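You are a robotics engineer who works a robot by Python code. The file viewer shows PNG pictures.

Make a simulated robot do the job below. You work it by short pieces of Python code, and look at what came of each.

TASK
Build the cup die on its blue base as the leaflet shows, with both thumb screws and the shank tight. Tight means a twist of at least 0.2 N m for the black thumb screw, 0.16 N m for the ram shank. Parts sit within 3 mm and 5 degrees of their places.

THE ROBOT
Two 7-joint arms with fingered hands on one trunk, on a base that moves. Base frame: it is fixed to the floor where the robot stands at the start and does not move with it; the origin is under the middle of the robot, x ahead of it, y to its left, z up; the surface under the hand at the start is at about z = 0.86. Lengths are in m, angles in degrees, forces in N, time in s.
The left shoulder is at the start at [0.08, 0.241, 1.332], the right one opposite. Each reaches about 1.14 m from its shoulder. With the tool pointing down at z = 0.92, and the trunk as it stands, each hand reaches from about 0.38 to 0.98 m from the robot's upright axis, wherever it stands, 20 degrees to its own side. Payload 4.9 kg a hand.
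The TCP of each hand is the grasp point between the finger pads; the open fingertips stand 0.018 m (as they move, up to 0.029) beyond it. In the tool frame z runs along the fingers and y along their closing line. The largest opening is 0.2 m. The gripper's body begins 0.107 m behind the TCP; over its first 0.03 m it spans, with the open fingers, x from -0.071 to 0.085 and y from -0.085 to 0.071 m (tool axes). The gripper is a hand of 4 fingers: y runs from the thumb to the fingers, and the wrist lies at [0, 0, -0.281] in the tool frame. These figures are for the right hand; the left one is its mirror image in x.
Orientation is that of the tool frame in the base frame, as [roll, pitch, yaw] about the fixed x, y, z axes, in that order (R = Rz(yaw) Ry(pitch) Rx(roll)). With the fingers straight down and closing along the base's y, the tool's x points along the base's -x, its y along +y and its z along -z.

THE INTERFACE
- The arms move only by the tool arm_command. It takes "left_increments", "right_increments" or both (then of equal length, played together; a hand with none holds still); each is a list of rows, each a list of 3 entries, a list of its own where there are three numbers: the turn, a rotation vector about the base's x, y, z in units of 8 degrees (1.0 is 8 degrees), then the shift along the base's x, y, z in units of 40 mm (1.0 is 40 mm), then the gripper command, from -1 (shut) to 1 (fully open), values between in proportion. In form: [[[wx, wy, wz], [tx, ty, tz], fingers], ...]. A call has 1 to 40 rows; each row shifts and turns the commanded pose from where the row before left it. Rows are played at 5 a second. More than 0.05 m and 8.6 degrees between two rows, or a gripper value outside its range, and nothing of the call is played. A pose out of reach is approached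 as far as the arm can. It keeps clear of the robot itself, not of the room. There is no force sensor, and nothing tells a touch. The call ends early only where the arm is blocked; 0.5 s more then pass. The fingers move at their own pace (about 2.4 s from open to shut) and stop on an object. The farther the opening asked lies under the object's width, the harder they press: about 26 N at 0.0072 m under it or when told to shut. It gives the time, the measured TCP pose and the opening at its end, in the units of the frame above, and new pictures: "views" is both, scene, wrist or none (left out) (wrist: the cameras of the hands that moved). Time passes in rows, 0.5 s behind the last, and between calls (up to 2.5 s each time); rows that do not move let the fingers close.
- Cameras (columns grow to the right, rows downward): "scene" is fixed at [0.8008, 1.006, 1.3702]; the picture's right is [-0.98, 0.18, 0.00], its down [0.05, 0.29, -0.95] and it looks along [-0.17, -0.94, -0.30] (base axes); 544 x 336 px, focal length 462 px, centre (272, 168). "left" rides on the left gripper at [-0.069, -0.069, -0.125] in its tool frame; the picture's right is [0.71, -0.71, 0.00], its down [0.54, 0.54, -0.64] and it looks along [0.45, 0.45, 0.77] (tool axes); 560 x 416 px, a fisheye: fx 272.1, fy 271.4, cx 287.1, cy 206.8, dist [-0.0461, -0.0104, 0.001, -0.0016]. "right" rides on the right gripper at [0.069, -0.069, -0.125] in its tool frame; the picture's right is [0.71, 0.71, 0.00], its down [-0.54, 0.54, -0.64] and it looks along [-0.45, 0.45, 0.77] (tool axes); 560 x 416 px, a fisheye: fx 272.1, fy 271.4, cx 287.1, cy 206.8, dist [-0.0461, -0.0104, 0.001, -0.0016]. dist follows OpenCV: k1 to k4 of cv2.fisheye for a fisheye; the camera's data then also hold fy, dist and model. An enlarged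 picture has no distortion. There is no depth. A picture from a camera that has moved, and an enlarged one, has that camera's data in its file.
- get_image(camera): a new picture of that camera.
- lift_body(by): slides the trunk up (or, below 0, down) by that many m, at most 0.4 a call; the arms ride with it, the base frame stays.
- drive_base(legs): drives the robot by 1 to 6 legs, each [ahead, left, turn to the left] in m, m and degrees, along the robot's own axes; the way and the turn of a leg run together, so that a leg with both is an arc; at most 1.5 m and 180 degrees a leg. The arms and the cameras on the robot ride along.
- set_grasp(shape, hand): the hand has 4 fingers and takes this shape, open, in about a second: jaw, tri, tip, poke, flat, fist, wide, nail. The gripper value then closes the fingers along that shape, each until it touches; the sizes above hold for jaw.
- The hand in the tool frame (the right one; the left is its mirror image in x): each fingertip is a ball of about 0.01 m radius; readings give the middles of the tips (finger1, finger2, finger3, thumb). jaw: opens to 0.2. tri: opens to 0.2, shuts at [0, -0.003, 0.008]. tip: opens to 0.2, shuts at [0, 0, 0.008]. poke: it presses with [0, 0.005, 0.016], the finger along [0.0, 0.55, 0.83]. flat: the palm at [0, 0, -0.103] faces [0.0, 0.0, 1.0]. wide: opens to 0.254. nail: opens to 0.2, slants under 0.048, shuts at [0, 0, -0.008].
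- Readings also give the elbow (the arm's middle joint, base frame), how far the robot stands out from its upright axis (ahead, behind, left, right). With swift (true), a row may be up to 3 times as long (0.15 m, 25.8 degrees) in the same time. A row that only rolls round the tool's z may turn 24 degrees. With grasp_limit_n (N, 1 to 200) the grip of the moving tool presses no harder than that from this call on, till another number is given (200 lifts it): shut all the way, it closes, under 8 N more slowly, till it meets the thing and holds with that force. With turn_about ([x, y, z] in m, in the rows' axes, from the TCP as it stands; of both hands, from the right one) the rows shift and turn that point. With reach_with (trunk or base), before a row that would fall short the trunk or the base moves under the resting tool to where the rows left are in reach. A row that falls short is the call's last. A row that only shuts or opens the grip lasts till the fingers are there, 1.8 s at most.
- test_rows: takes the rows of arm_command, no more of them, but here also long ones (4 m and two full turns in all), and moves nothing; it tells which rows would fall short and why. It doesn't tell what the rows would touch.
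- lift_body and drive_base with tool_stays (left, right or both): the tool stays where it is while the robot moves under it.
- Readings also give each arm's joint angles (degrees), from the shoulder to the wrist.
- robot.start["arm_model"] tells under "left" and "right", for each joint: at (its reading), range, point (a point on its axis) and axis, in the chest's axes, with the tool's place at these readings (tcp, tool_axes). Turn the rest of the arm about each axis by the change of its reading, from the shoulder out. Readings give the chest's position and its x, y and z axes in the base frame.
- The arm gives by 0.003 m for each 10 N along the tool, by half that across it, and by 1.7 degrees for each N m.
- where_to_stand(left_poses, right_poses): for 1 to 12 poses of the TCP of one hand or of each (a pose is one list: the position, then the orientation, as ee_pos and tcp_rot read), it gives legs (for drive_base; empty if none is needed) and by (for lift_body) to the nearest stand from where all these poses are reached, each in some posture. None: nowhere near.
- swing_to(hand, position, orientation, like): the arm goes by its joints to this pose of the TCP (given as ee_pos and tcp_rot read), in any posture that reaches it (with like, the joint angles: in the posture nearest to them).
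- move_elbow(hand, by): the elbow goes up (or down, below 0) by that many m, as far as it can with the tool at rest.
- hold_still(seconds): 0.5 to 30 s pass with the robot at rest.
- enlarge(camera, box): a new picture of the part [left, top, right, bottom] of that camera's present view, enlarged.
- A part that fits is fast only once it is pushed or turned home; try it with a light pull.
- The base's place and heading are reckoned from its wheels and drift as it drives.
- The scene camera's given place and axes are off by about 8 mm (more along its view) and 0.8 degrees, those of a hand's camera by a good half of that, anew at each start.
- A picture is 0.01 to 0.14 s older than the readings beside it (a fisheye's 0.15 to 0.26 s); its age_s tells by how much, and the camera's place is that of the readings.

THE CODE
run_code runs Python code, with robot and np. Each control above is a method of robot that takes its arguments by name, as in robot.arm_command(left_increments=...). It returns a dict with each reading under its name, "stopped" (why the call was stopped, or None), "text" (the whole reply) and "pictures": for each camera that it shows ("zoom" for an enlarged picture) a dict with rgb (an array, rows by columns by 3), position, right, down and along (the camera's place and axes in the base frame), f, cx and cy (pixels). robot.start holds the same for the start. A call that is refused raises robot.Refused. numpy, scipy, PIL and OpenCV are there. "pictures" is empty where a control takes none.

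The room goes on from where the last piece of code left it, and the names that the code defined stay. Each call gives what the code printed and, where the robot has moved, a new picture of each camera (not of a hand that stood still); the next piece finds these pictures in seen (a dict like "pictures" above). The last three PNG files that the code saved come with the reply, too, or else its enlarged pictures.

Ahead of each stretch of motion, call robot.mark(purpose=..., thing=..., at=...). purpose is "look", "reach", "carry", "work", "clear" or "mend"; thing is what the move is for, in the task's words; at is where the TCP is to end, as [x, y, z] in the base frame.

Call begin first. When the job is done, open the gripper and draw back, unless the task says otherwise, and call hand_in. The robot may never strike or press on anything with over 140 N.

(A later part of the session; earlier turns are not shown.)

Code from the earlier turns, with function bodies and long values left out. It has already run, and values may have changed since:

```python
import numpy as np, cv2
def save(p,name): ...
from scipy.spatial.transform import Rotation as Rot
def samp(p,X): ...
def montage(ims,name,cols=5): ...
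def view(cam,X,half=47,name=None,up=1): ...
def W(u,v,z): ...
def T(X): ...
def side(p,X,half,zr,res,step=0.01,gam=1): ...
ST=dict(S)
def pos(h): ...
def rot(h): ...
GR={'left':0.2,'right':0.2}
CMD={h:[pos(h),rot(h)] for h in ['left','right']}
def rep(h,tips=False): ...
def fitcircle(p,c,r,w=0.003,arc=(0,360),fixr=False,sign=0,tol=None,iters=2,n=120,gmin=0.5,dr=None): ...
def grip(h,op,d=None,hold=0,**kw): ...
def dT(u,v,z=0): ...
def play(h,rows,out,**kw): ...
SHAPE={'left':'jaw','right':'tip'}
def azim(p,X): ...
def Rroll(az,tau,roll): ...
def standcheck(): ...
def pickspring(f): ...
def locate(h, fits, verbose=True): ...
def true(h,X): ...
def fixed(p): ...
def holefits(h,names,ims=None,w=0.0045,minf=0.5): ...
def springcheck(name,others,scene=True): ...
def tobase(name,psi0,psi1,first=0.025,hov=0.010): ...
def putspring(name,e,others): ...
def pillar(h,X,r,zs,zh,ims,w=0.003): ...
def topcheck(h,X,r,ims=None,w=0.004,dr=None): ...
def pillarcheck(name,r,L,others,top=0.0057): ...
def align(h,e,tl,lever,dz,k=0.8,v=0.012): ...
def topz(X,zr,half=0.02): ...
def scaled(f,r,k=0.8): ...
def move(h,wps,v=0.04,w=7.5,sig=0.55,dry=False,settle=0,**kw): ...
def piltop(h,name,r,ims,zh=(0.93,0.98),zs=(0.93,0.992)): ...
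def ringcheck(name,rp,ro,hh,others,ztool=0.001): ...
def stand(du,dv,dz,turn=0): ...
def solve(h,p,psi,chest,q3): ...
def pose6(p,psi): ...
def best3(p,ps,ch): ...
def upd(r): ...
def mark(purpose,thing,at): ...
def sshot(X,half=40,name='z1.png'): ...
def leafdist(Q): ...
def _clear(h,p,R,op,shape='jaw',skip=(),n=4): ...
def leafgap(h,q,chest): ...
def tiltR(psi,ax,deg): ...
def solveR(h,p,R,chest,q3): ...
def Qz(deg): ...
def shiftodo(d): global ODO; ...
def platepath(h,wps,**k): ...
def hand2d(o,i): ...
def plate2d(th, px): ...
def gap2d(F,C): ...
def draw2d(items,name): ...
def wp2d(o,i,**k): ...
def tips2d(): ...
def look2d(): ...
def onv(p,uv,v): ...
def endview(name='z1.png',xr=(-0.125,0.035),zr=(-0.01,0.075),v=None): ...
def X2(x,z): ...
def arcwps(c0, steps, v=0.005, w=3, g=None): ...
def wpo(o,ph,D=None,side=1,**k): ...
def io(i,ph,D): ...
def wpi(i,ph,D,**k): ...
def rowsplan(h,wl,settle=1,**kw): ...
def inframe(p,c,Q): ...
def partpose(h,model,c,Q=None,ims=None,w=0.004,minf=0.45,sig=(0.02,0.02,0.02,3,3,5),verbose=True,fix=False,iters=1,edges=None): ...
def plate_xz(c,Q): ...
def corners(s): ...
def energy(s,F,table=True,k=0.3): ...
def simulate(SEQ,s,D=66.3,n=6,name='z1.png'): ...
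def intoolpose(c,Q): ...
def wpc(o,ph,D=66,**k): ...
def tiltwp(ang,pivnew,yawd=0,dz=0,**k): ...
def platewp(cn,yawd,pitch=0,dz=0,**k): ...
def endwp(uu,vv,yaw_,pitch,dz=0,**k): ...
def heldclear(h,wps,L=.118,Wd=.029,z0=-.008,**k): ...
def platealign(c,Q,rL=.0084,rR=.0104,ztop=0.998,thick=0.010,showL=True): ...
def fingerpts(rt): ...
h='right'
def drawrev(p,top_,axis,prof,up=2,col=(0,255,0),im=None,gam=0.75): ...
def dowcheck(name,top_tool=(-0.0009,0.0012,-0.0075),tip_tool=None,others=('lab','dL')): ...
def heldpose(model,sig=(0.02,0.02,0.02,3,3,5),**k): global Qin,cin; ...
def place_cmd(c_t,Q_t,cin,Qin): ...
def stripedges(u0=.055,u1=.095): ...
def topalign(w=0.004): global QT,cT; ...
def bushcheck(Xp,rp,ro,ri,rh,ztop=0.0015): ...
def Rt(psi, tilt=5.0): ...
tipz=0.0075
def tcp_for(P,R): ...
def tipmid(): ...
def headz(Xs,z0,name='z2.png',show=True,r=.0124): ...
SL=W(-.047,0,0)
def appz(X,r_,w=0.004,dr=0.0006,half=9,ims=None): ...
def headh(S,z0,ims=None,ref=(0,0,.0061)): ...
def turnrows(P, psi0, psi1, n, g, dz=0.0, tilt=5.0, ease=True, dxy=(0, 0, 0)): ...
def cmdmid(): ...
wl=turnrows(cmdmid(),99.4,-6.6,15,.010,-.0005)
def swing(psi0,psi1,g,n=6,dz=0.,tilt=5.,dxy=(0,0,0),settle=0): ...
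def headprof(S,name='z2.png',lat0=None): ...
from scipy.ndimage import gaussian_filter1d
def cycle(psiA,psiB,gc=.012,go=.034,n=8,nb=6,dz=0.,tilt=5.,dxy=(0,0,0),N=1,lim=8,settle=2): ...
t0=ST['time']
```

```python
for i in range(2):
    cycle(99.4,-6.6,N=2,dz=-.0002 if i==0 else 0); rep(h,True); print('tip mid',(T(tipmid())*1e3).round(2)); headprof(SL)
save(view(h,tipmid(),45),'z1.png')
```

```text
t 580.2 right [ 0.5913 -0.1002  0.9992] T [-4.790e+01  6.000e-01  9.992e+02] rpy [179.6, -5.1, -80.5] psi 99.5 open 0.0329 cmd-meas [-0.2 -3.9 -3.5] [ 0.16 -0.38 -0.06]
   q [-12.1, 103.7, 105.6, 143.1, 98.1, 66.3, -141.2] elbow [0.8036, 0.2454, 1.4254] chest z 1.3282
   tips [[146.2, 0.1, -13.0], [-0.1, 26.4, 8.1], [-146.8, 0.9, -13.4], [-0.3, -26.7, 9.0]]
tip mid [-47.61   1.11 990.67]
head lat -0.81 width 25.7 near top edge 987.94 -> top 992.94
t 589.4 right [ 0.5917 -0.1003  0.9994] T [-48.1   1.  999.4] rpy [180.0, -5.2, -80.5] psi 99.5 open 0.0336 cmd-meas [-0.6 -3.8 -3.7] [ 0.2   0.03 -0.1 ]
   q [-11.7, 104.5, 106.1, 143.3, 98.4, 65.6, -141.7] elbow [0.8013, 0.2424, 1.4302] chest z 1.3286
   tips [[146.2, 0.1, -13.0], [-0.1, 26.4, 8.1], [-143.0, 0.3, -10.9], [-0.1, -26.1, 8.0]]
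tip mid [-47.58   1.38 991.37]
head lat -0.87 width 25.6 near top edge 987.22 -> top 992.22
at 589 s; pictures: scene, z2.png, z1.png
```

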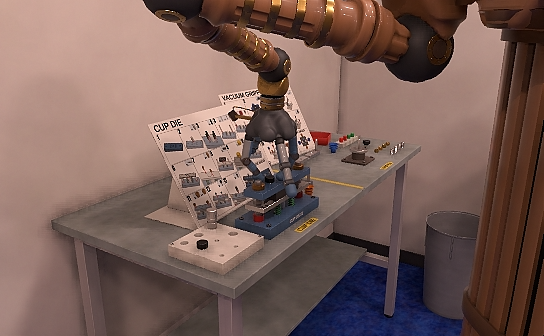

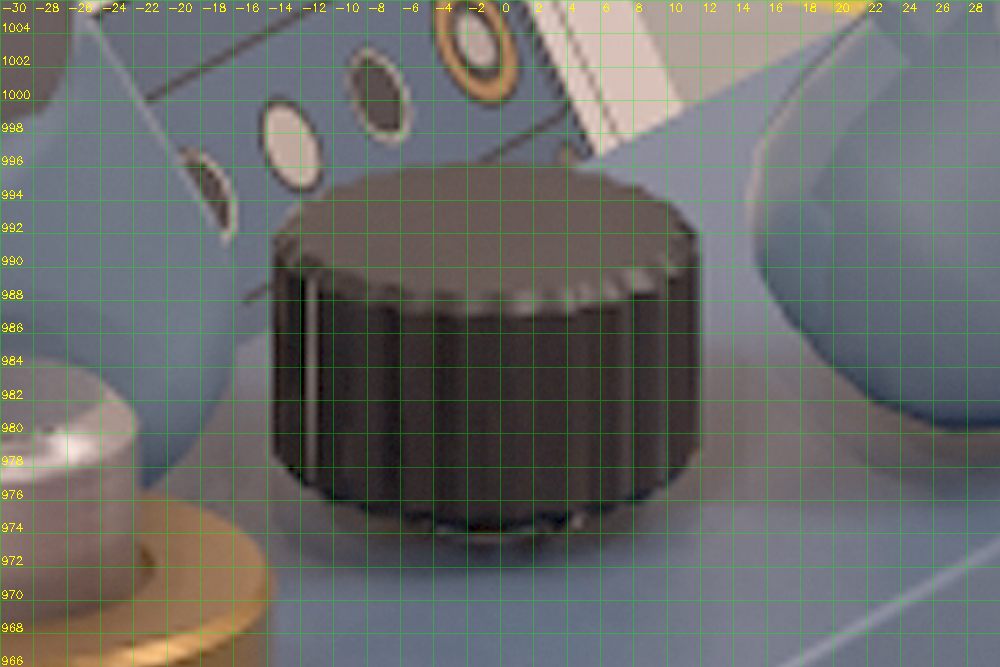

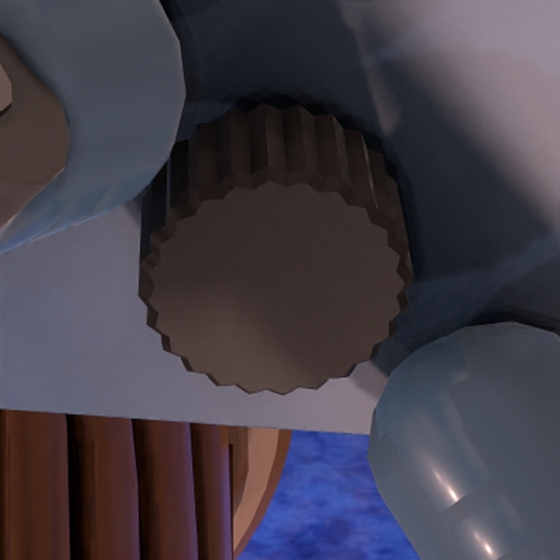

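```python
for i in range(2):
    cycle(99.4,-6.6,N=2,dz=-.0003 if i==0 else 0); rep(h,True); print('tip mid',(T(tipmid())*1e3).round(2)); headprof(SL)
save(view(h,tipmid(),45),'z1.png')
```

```text
t 599.4 right [ 0.5917 -0.1     0.9997] T [-4.830e+01  8.000e-01  9.997e+02] rpy [179.9, -5.1, -80.8] psi 99.2 open 0.0335 cmd-meas [-0.6 -4.1 -4.6] [ 0.11 -0.08  0.21]
   q [-11.6, 105.2, 106.5, 143.3, 98.3, 64.7, -141.5] elbow [0.8007, 0.2391, 1.4363] chest z 1.3293
   tips [[139.6, -0.2, -7.1], [-0.1, 26.4, 8.1], [-146.1, -0.6, -12.7], [-0.1, -26.1, 8.0]]
tip mid [-47.79   1.15 991.67]
head lat -0.78 width 25.7 near top edge 986.50 -> top 991.50
t 609.3 right [ 0.5909 -0.0993  0.9992] T [-4.820e+01 -3.000e-01  9.992e+02] rpy [179.9, -5.1, -80.5] psi 99.5 open 0.033 cmd-meas [ 0.2 -4.8 -4.1] [ 0.11 -0.08 -0.09]
   q [-11.1, 106.3, 107.2, 143.4, 98.3, 63.7, -142.2] elbow [0.7994, 0.2355, 1.4434] chest z 1.3294
   tips [[146.2, 0.2, -13.2], [-0.1, 26.4, 8.1], [-140.6, -0.4, -8.4], [-0.7, -27.0, 8.5]]
tip mid [-4.827e+01  1.400e-01  9.909e+02]
head lat -0.75 width 25.7 near top edge 985.84 -> top 990.84
at 609 s; pictures: scene, z2.png, z1.png
```

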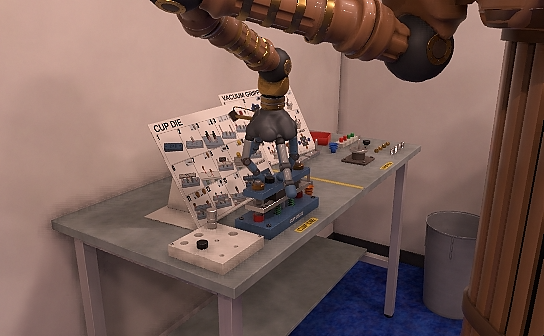

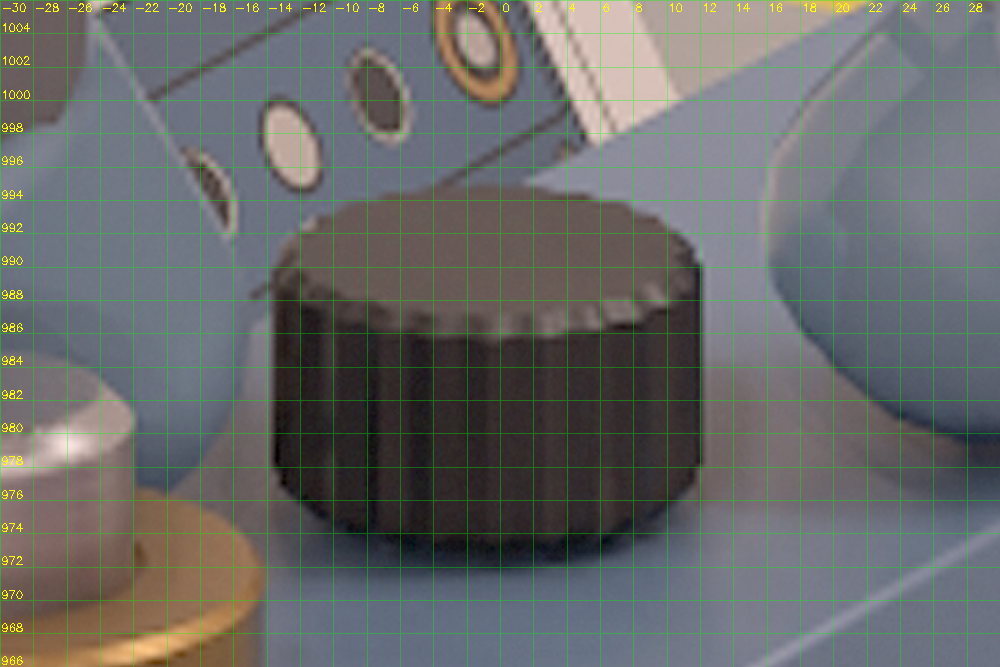

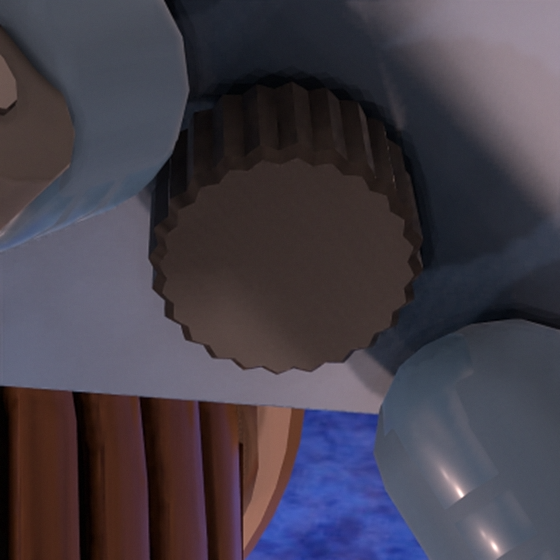

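```python
print([j['range'] for j in robot.start['arm_model']['right']['joints']] if 'joints' in robot.start['arm_model']['right'] else robot.start['arm_model']['right'].keys())
for i in range(2):
    cycle(99.4,-6.6,N=2); rep(h,True); print('tip mid',(T(tipmid())*1e3).round(2)); headprof(SL)
save(view(h,tipmid(),45),'z1.png')
```

```text
dict_keys(['at', 'range', 'point', 'axis', 'slides', 'tcp', 'tool_axes'])
t 618.6 right [ 0.5903 -0.0985  0.9985] T [-48.4  -1.3 998.5] rpy [-180.0, -5.3, -80.4] psi 99.6 open 0.0346 cmd-meas [ 0.8 -5.6 -3.4] [ 0.3   0.05 -0.2 ]
   q [-11.0, 107.1, 107.6, 143.4, 98.2, 62.8, -142.4] elbow [0.7995, 0.235, 1.4467] chest z 1.3293
   tips [[144.9, 0.4, -12.2], [-0.1, 26.4, 8.1], [-145.4, -0.4, -12.2], [-0.7, -27.0, 8.5]]
tip mid [-4.843e+01 -8.200e-01  9.902e+02]
head lat -0.78 width 25.7 near top edge 994.00 -> top 999.00
t 627.7 right [ 0.5909 -0.1003  0.9993] T [-4.750e+01  4.000e-01  9.993e+02] rpy [-180.0, -5.3, -80.4] psi 99.6 open 0.034 cmd-meas [ 0.2 -3.8 -4.2] [ 0.3   0.05 -0.2 ]
   q [-10.7, 107.7, 108.0, 143.4, 98.2, 62.0, -142.7] elbow [0.795, 0.2332, 1.4518] chest z 1.3297
   tips [[147.5, -0.2, -13.1], [-0.1, 26.4, 8.1], [-146.0, 0.3, -13.7], [0.1, -25.9, 7.7]]
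tip mid [-4.6890e+01  8.2000e-01  9.9143e+02]
head lat -0.72 width 25.7 near top edge 993.58 -> top 998.58
at 628 s; pictures: scene, z2.png, z1.png
```

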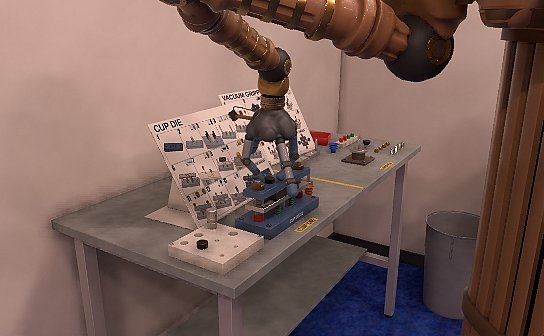

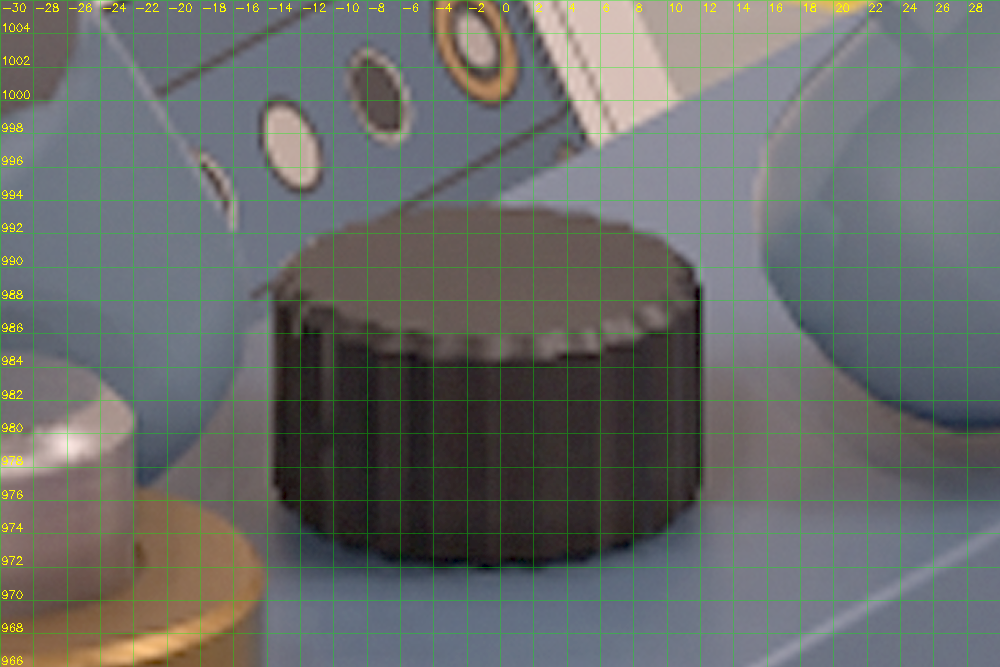

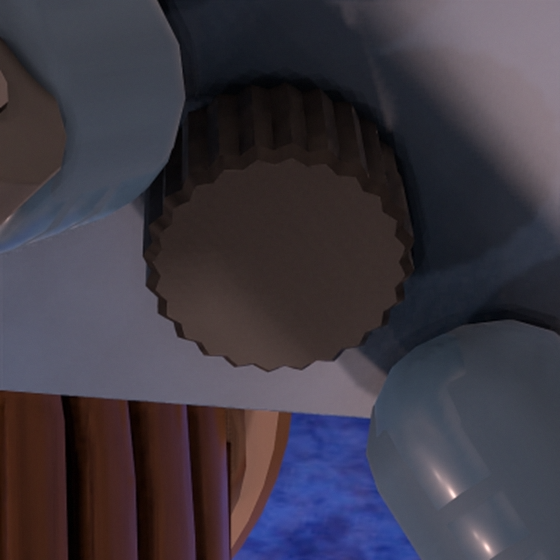

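```python
print(robot.start['arm_model']['right']['range'])
def headprof(S,name='z2.png',zm=(.978,.9895)):
    X=np.r_[S[:2],.99]; ps=view('scene',X-[0,0,.004],12); res=0.00006; zr=(0.966,1.006)
    im=side(ps,X,0.03,zr,res,None).astype(float).mean(2)
    z=zr[1]-np.arange(im.shape[0])*res; la=-0.03+np.arange(im.shape[1])*res
    k=np.argmin(abs(z-.981)); row=im[k-10:k+10].mean(0); dark=row<0.55*np.percentile(row,85); i=np.where(dark&(abs(la)<.018))[0]; c=(la[i[0]]+la[i[-1]])/2
    col=im[:,abs(la-c)<.004].mean(1); g=np.gradient(gaussian_filter1d(col,3))
    m=(z>zm[0])&(z<zm[1]); j=np.where(m)[0][np.argmin(g[m])]
    save(side(ps,X,0.03,zr,res,0.002,0.55),name)
    print('head lat %.2f width %.1f near top edge %.2f -> top %.2f'%(c*1e3,(la[i[-1]]-la[i[0]])*1e3,z[j]*1e3,z[j]*1e3+5.0)); return z[j]+.005
headprof(SL)
cycle(99.4,-6.6,N=2); rep(h,True); print('tip mid',(T(tipmid())*1e3).round(2)); headprof(SL)
save(view(h,tipmid(),45),'z1.png')
```

```text
[[-107.0, 107.0], [-66.0, 124.0], [-147.0, 147.0], [2.0, 147.0], [-164.0, 164.0], [-115.0, 115.0], [-172.0, 172.0]]
head lat -0.75 width 25.9 near top edge 984.52 -> top 989.52
t 637.0 right [ 0.5892 -0.0998  0.998 ] T [-46.7  -1.2 998. ] rpy [179.6, -5.2, -80.3] psi 99.7 open 0.0343 cmd-meas [ 1.9 -4.3 -2.9] [ 0.26 -0.36 -0.26]
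   q [-10.3, 108.8, 108.8, 143.3, 97.7, 60.5, -142.7] elbow [0.7965, 0.2305, 1.4636] chest z 1.3301
   tips [[147.5, -0.2, -13.1], [-0.5, 25.4, 8.0], [-146.0, 0.3, -13.7], [0.4, -26.4, 7.9]]
tip mid [-4.6670e+01 -3.9000e-01  9.9007e+02]
head lat -0.78 width 25.8 near top edge 984.58 -> top 989.58
at 637 s; pictures: scene, z2.png, z1.png
```

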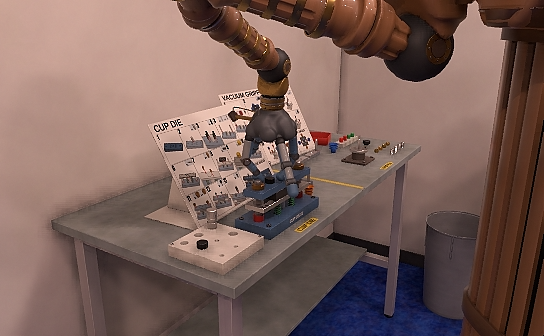

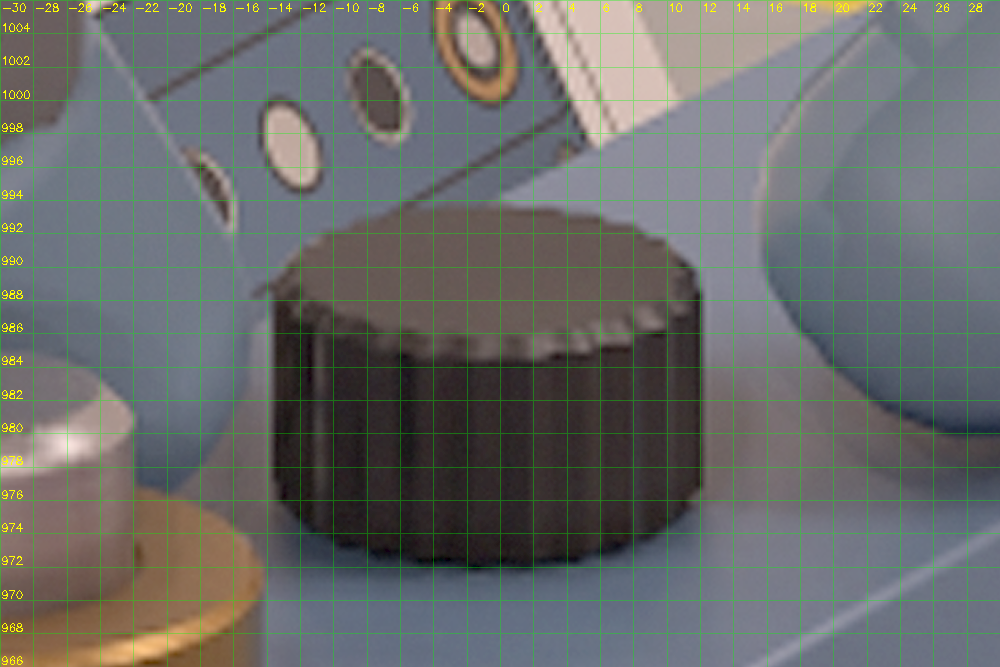

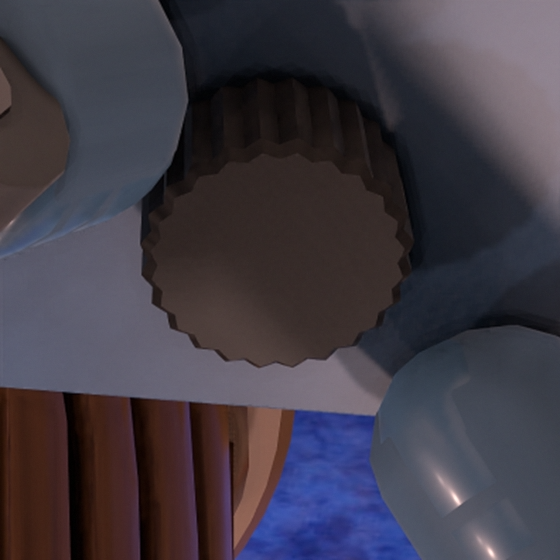

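```python
def knurl(S,z,ims=None):
    X=np.r_[S[:2],z]; p=view(h,X,34); f=fitcircle(p,X,.0125,0.005,dr=0.0004)
    a=np.radians(np.arange(0,360,0.5)); rr=np.linspace(.0117,.0131,8)
    I,ok=samp(p,f['c']+np.stack([np.cos(a)[:,None]*rr,np.sin(a)[:,None]*rr,0*a[:,None]*rr],-1)); I=np.asarray(I,float)
    if I.ndim==3: I=I.mean(2)
    s=I.mean(1); s=s-gaussian_filter1d(s,30,mode='wrap')
    a0=np.radians(azim(p,f['c'])); w=np.clip(-np.cos(a-a0),0,1)      # far rim, seen against the plate
    Fq=[abs((s*w*np.exp(-1j*k*a)).sum()) for k in range(18,31)]; k=18+int(np.argmax(Fq)); ph=np.degrees(-np.angle((s*w*np.exp(-1j*24*a)).sum()))/24%15
    print('knurl centre',(T(f['c'])*1e3).round(2),'teeth',k,'phase %.2f'%ph,'amp %.0f'%Fq[6])
    if ims is not None: ims.append(cv2.resize(np.clip(255*(p['rgb']/max(np.percentile(p['rgb'],99),1))**.6,0,255).astype(np.uint8),(400,400)))
    return ph
r=upd(robot.get_image(camera='right'))
ims=[]; knurl(SL,.9892,ims)
grip(h,0.006,hold=2,grasp_limit_n=26); rep(h,True); r=upd(robot.get_image(camera='right'))
ims.append(cv2.resize(np.clip(255*(view(h,np.r_[SL[:2],.9892],34)['rgb']/160)**.6,0,255).astype(np.uint8),(400,400)))
headz(SL,.99,'z2.png'); montage(ims,'z1.png')
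```

```text
knurl centre [-47.24   2.36 989.2 ] teeth 24 phase 8.06 amp 1027
t 638.7 right [ 0.5892 -0.1003  0.9977] T [-4.640e+01 -8.000e-01  9.977e+02] rpy [179.6, -5.1, -80.4] psi 99.6 open 0.0254 cmd-meas [ 1.9 -3.8 -2.6] [ 0.16 -0.38 -0.16]
   q [-10.2, 108.7, 108.8, 143.2, 97.7, 60.6, -142.5] elbow [0.7959, 0.2273, 1.4616] chest z 1.3301
   tips [[121.5, 0.1, 3.4], [0.4, 16.1, 4.0], [-122.2, 0.3, 3.0], [-0.1, -20.2, 6.9]]
at 639 s; pictures: scene, right, z2.png, z1.png
```

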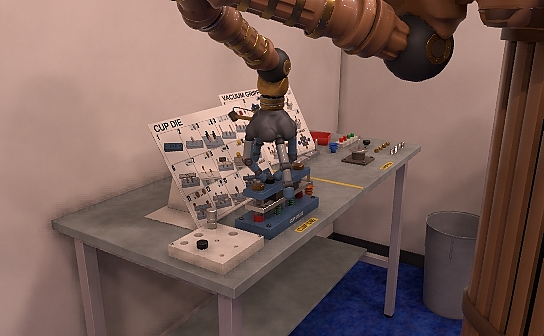

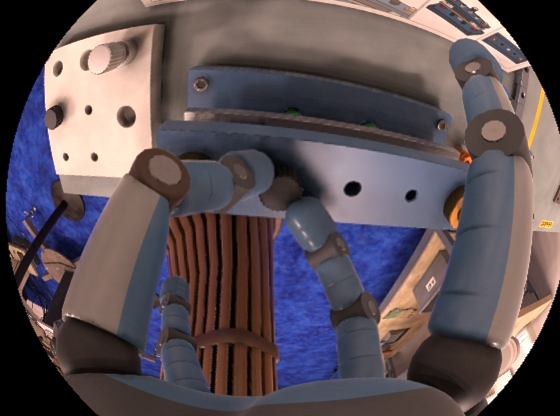

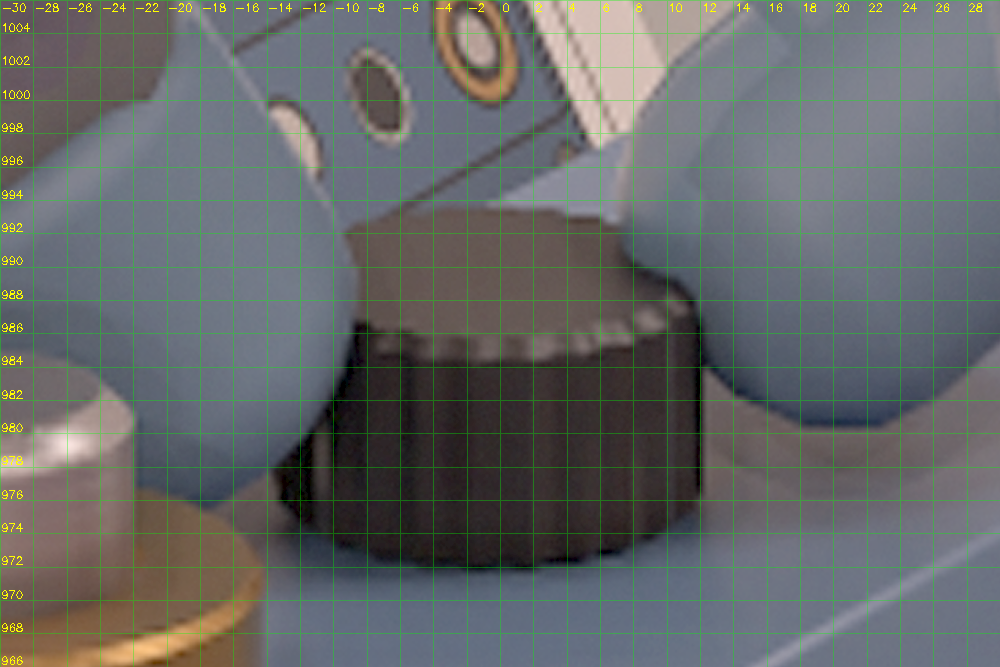

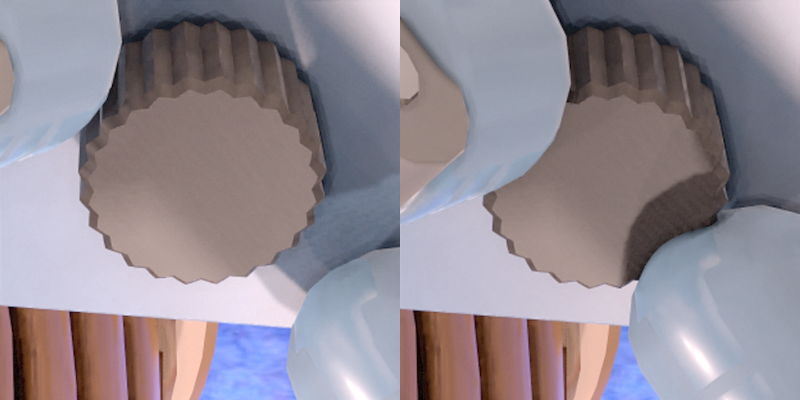

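```python
ims=[]; psi=99.4; knurl(SL,.9892,ims)
for i in range(3):
    rowsplan(h,turnrows(cmdmid(),psi,psi-7,2,0.006),settle=2); psi-=7; rep(h,True)
    r=upd(robot.get_image(camera='right')); knurl(SL,.9892,ims)
montage(ims,'z1.png'); headz(SL,.99,'z2.png')
```

```text
knurl centre [-46.1    1.38 989.2 ] teeth 24 phase 6.35 amp 672
t 640.0 right [ 0.5892 -0.1004  1.0008] T [-4.6300e+01 -8.0000e-01  1.0008e+03] rpy [180.0, -5.1, -87.3] psi 92.7 open 0.0238 cmd-meas [ 1.9 -3.7 -5.7] [ 0.1  0.  -0.3]
   q [-10.4, 109.2, 108.6, 143.0, 96.7, 60.1, -134.9] elbow [0.7957, 0.2309, 1.4652] chest z 1.3292
   tips [[120.0, -1.1, 3.9], [1.3, 12.2, 4.0], [-119.5, -0.8, 4.5], [0.4, -12.8, 2.4]]
knurl centre [-46.78   2.01 989.2 ] teeth 26 phase 6.36 amp 479
t 641.0 right [ 0.5902 -0.0992  1.0011] T [-4.7800e+01 -9.0000e-01  1.0011e+03] rpy [-179.8, -5.2, -94.3] psi 85.7 open 0.0237 cmd-meas [ 1.  -4.9 -6. ] [ 0.21  0.18 -0.32]
   q [-10.6, 109.4, 108.7, 143.1, 96.5, 59.5, -127.6] elbow [0.7902, 0.2328, 1.4671] chest z 1.3291
   tips [[116.9, 0.1, 6.7], [2.6, 12.7, 2.5], [-116.3, -0.1, 5.6], [0.4, -12.8, 2.4]]
knurl centre [-47.42   3.09 989.2 ] teeth 19 phase 4.52 amp 24
t 642.3 right [ 0.5909 -0.0997  1.0032] T [ -48.    -0.  1003.2] rpy [-179.7, -5.2, -101.4] psi 78.6 open 0.0134 cmd-meas [ 0.4 -4.4 -8.1] [ 0.26  0.25 -0.23]
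   q [-11.3, 108.5, 107.7, 142.4, 95.1, 60.6, -118.9] elbow [0.7938, 0.2347, 1.4593] chest z 1.3294
   tips [[131.8, 0.6, -2.1], [1.0, 8.1, 1.7], [-130.8, 0.3, -1.8], [-0.3, -10.5, 2.2]]
knurl centre [-4.762e+01 -9.200e-01  9.892e+02] teeth 18 phase 14.95 amp 130
at 642 s; pictures: scene, right, z1.png, z2.png
```

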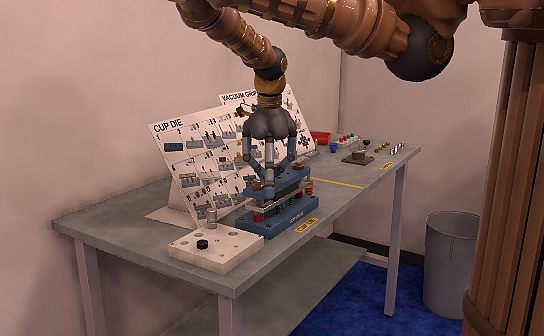

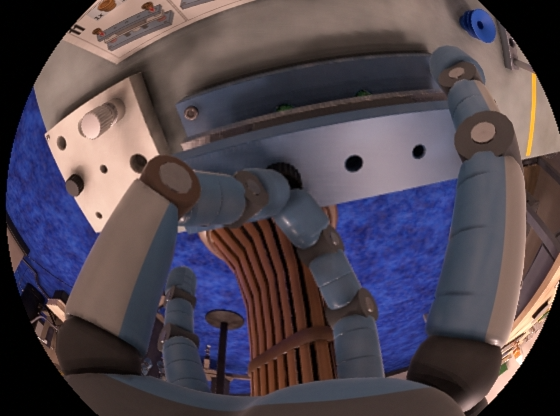

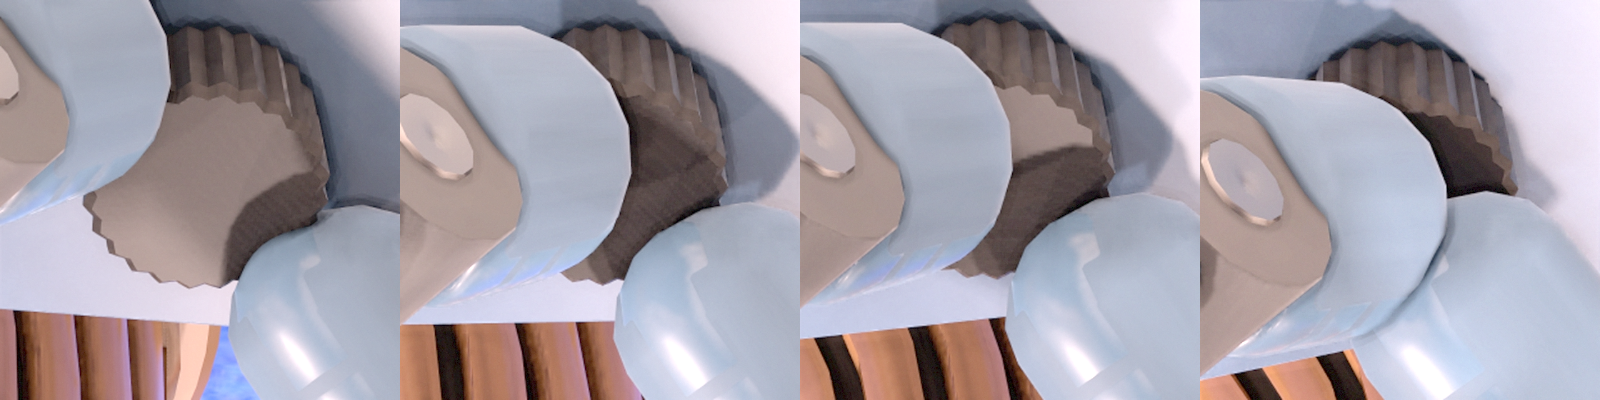

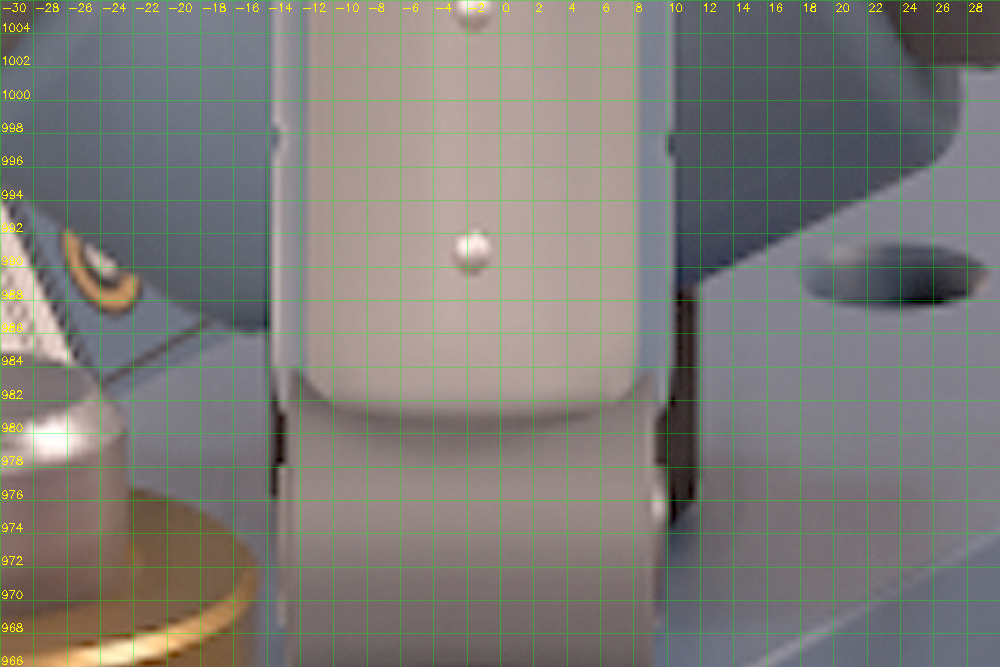

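```python
mark('mend','black thumb screw',W(-.047,0,.981))
grip(h,0.034,grasp_limit_n=200)
P=cmdmid()
wps=[dict(d=(0,0,.02)),dict(p=P+[0,0,.068],R=Rt(99.4,10))]
move(h,wps,sig=.45); rep(h,True)
r=upd(robot.set_grasp(shape='nail',hand='right')); SHAPE[h]='nail'; GR[h]=0.2; tipz=-0.008
Rg=Rt(99.4,10)
hov=tcp_for(np.r_[P[:2],1.003],Rg)
move(h,[dict(p=hov+[0,0,.05],g=.06),dict(p=hov+[0,0,.025],g=.034),dict(p=hov,v=.012)],sig=.45,settle=2); rep(h,True); print('tip mid',(T(tipmid())*1e3).round(2))
r=upd(robot.get_image(camera='right')); ims=[]; knurl(SL,.9892,ims); montage(ims,'z1.png')
X=np.r_[SL[:2],.99]; save(side(view('scene',X,22),X,0.06,(.965,1.025),0.00012,0.002,0.55),'z2.png')
```

```text
t 645.1 right [ 0.5909 -0.0987  1.0588] T [-4.8700e+01 -7.0000e-01  1.0588e+03] rpy [179.9, -10.0, -80.5] psi 99.5 open 0.0335 cmd-meas [ 0.3 -6.1 -3.2] [ 0.02 -0.1  -0.08]
   q [-17.7, 108.4, 96.7, 146.8, 93.2, 64.5, -140.0] elbow [0.786, 0.2827, 1.4666] chest z 1.329
   tips [[144.8, 0.1, -12.1], [0.1, 27.0, 7.9], [-146.2, -0.6, -12.6], [-0.7, -26.7, 8.2]]
t 650.5 right [ 0.5888 -0.1014  0.9981] T [-4.530e+01 -4.000e-01  9.981e+02] rpy [179.9, -10.0, -80.6] psi 99.4 open 0.0336 cmd-meas [ 2.6 -4.7 -3. ] [ 0.02 -0.1   0.02]
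   q [-14.5, 103.2, 106.6, 146.0, 105.0, 63.7, -143.8] elbow [0.802, 0.2633, 1.4216] chest z 1.3313
   tips [[145.4, -0.4, -12.3], [0.2, 24.9, -7.4], [-139.8, 0.3, -7.2], [-0.2, -26.7, -7.8]]
tip mid [-4.68000e+01 -8.80000e-01  1.00558e+03]
knurl centre [-4.677e+01  6.300e-01  9.892e+02] teeth 23 phase 1.17 amp 801
at 651 s; pictures: scene, right, z1.png, z2.png
```

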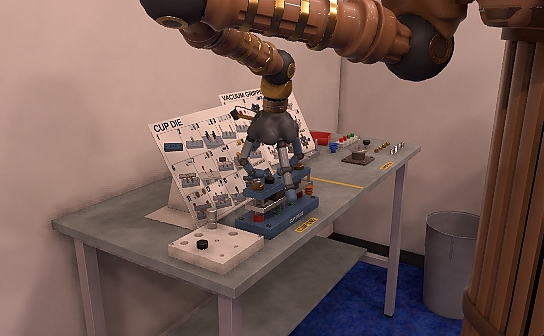

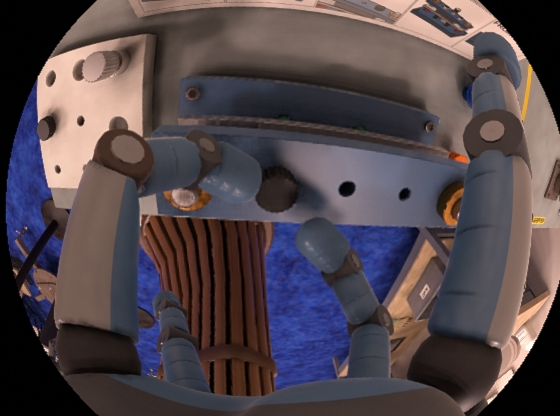

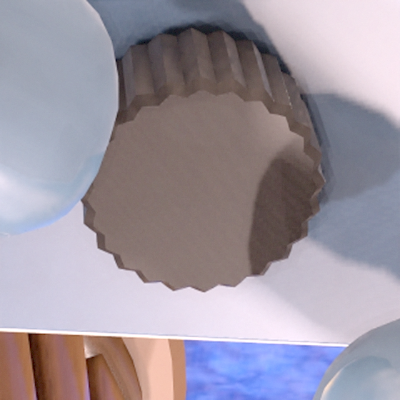

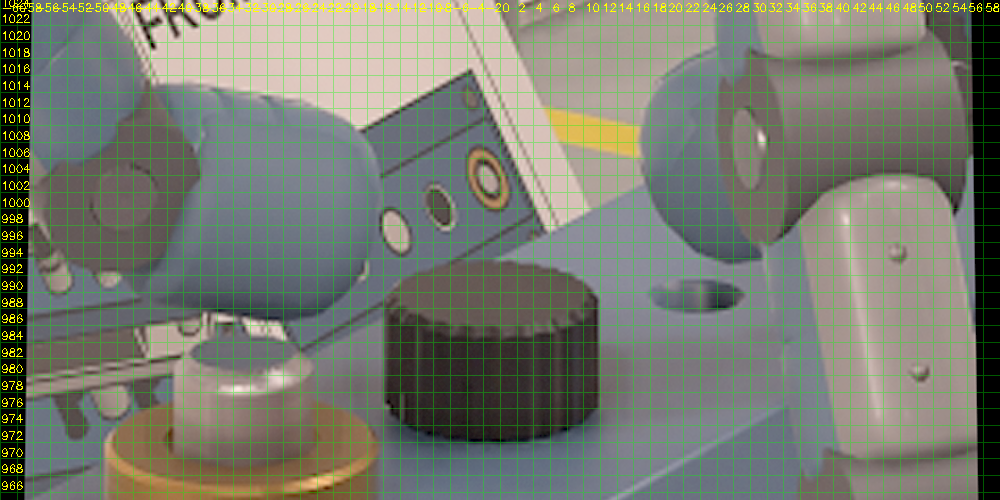

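```python
mark('work','black thumb screw',W(-.047,0,.982))
move(h,[dict(d=dT(0,.0008,-.008),v=.008),dict(d=(0,0,-.006),v=.004)],sig=.35,settle=2); rep(h,True); print('tip mid',(T(tipmid())*1e3).round(2))
r=upd(robot.get_image(camera='right')); ims=[]; knurl(SL,.9892,ims); montage(ims,'z1.png')
def sideS(S,name='z2.png'):
    X=np.r_[S[:2],.985]; save(side(view('scene',X,16),X,0.04,(.965,1.01),0.00008,0.002,0.55),name)
sideS(SL)
```

```text
t 651.9 right [ 0.5915 -0.1027  0.9842] T [-46.2   2.5 984.2] rpy [179.9, -10.0, -80.6] psi 99.4 open 0.0336 cmd-meas [ 0.5 -4.  -3.1] [ 0.02 -0.1   0.02]
   q [-13.9, 101.7, 108.6, 145.3, 107.3, 63.8, -144.2] elbow [0.8008, 0.2598, 1.4083] chest z 1.3313
   tips [[143.5, 0.4, -11.5], [0.2, 24.9, -7.4], [-146.3, 0.0, -12.8], [-0.2, -26.7, -7.8]]
tip mid [-47.72   1.97 991.68]
knurl centre [-48.12   2.03 989.2 ] teeth 24 phase 1.15 amp 1186
at 652 s; pictures: scene, right, z1.png, z2.png
```

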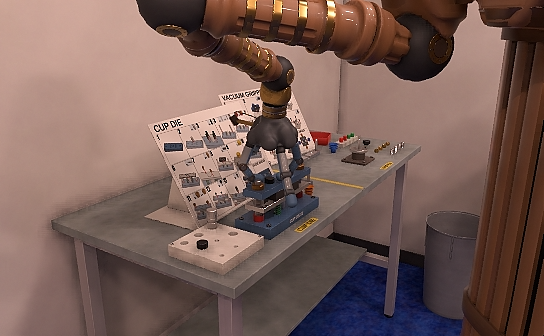

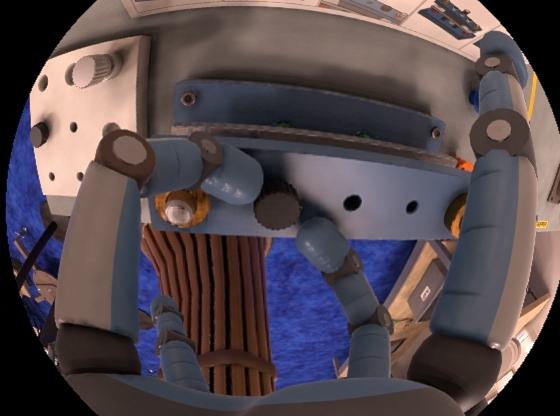

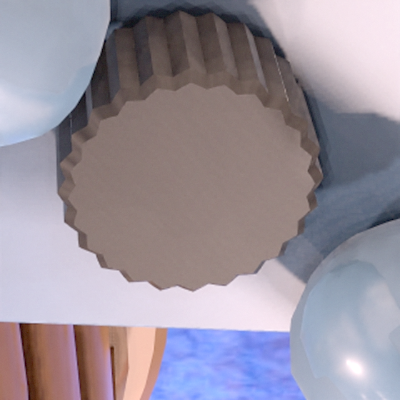

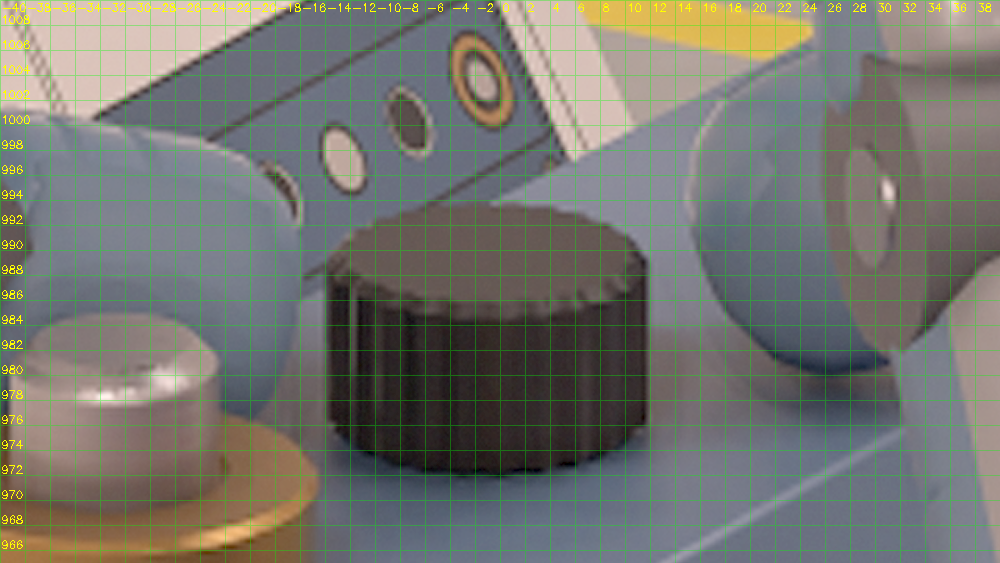

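```python
grip(h,0.008,d=(0,0,-.001),hold=2,grasp_limit_n=26); rep(h,True); print('tip mid',(T(tipmid())*1e3).round(2))
r=upd(robot.get_image(camera='right')); ims=[]; knurl(SL,.9892,ims); montage(ims,'z1.png'); sideS(SL)
```

```text
t 653.6 right [ 0.5912 -0.1032  0.9835] T [-45.6   2.6 983.5] rpy [179.9, -10.0, -80.6] psi 99.4 open 0.0218 cmd-meas [ 0.8 -3.5 -3.4] [ 0.02 -0.1   0.02]
   q [-13.9, 101.6, 108.7, 145.3, 107.4, 63.7, -144.0] elbow [0.8044, 0.2603, 1.4072] chest z 1.3313
   tips [[124.0, -0.1, 2.5], [-0.1, 18.8, -9.1], [-125.8, 0.3, 1.8], [-0.5, -20.0, -8.9]]
tip mid [-47.24   1.49 992.31]
knurl centre [-46.96   2.82 989.2 ] teeth 23 phase 2.39 amp 510
at 654 s; pictures: scene, right, z1.png, z2.png
```

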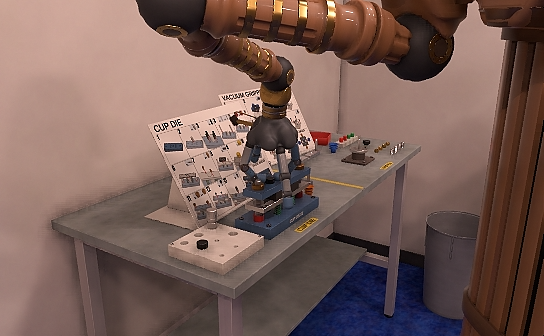

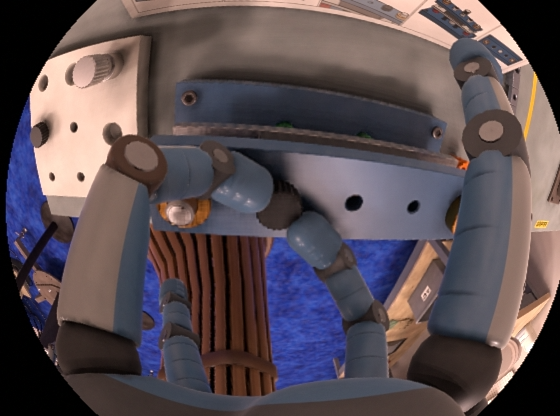

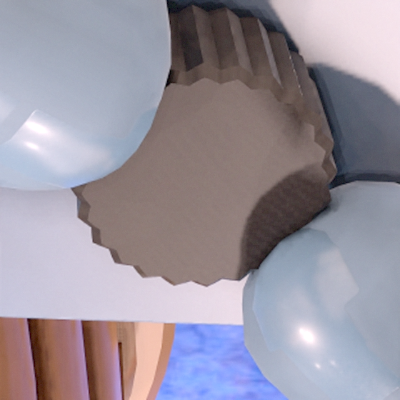

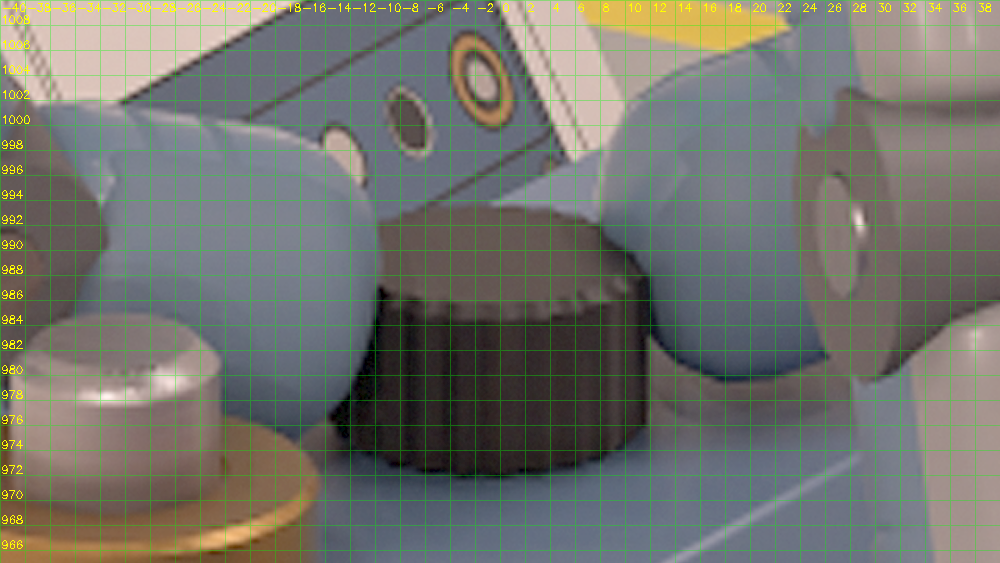

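```python
ims=[]; psi=99.4
def step(dpsi,dz=0.,g=0.008,tilt=10,n=2,S=SL):
    global psi
    rowsplan(h,turnrows(cmdmid(),psi,psi+dpsi,n,g,dz,tilt),settle=2); psi+=dpsi
    tp=np.array(ST['right_fingertips'])*1e3
    print('psi %.1f windup %.2f'%(psi,-np.degrees(Rot.from_matrix(CMD[h][1]@rot(h).T).as_rotvec())[2]),'f2',tp[1].round(1),'th',tp[3].round(1),'cmd-meas',((CMD[h][0]-pos(h))*1e3).round(1),'tipmid',(T(tipmid())*1e3).round(1),'open',ST['right_opening'])
    r=upd(robot.get_image(camera='right')); knurl(S,.9892,ims)
    return tp
tp=step(-6,-.002)
if min(tp[1,1],-tp[3,1])>15.5: tp=step(-6,-.0005)
montage(ims,'z1.png'); sideS(SL)
```

```text
psi 93.4 windup 0.23 f2 [ 2.  19.4 -9.4] th [ -0.5 -20.   -8.9] cmd-meas [ 0.6 -5.9 -4.5] tipmid [-4.820e+01  6.000e-01  9.917e+02] open 0.0218
knurl centre [-4.838e+01  9.600e-01  9.892e+02] teeth 22 phase 1.44 amp 470
psi 87.4 windup 0.73 f2 [ 3.3 18.9 -9.1] th [ -0.5 -20.   -8.9] cmd-meas [-0.2 -5.9 -4.9] tipmid [-48.4   1.8 991.6] open 0.0221
knurl centre [-48.46   2.2  989.2 ] teeth 23 phase 2.59 amp 436
at 656 s; pictures: scene, right, z1.png, z2.png
```

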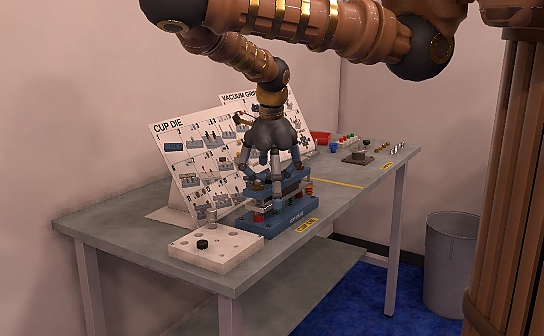

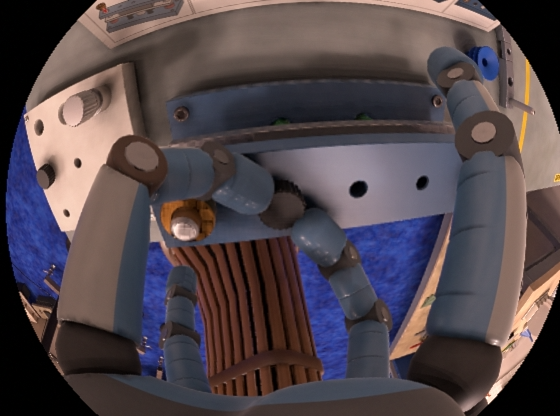

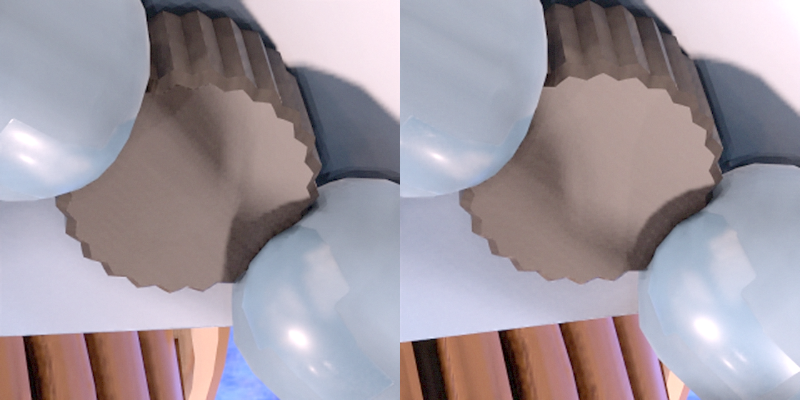

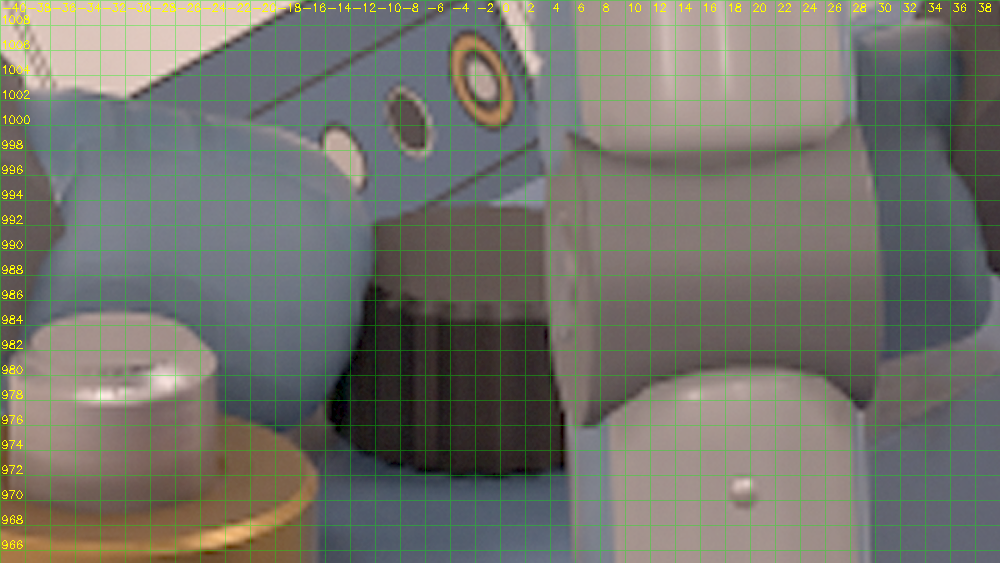

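```python
ims=[]
for i in range(3):
    tp=step(-6,-.0003)
    if min(tp[1,1],-tp[3,1])<15.5 or tp[1,0]>7.5: break
montage(ims,'z1.png'); sshot(W(-.03,0,.96),40,'z2.png')
```

```text
psi 81.4 windup 0.78 f2 [ 3.3 18.9 -9.1] th [ -0.5 -20.   -8.9] cmd-meas [-0.3 -6.  -5.2] tipmid [-48.3   1.7 991.6] open 0.0221
knurl centre [-47.77   2.75 989.2 ] teeth 24 phase 10.81 amp 439
psi 75.4 windup 0.48 f2 [  1.   16.9 -10.1] th [  0.5 -19.2  -9.4] cmd-meas [-0.2 -5.5 -5.7] tipmid [-48.8   2.  992.4] open 0.0205
knurl centre [-47.87   1.36 989.2 ] teeth 22 phase 0.50 amp 35
psi 69.4 windup 0.55 f2 [  1.3  16.7 -10.5] th [ -0.4 -18.  -10. ] cmd-meas [-0.3 -5.4 -6. ] tipmid [-48.9   1.6 992.9] open 0.02
knurl centre [-43.33  -1.5  989.2 ] teeth 18 phase 12.47 amp 111
at 658 s; pictures: scene, right, z1.png, z2.png
```

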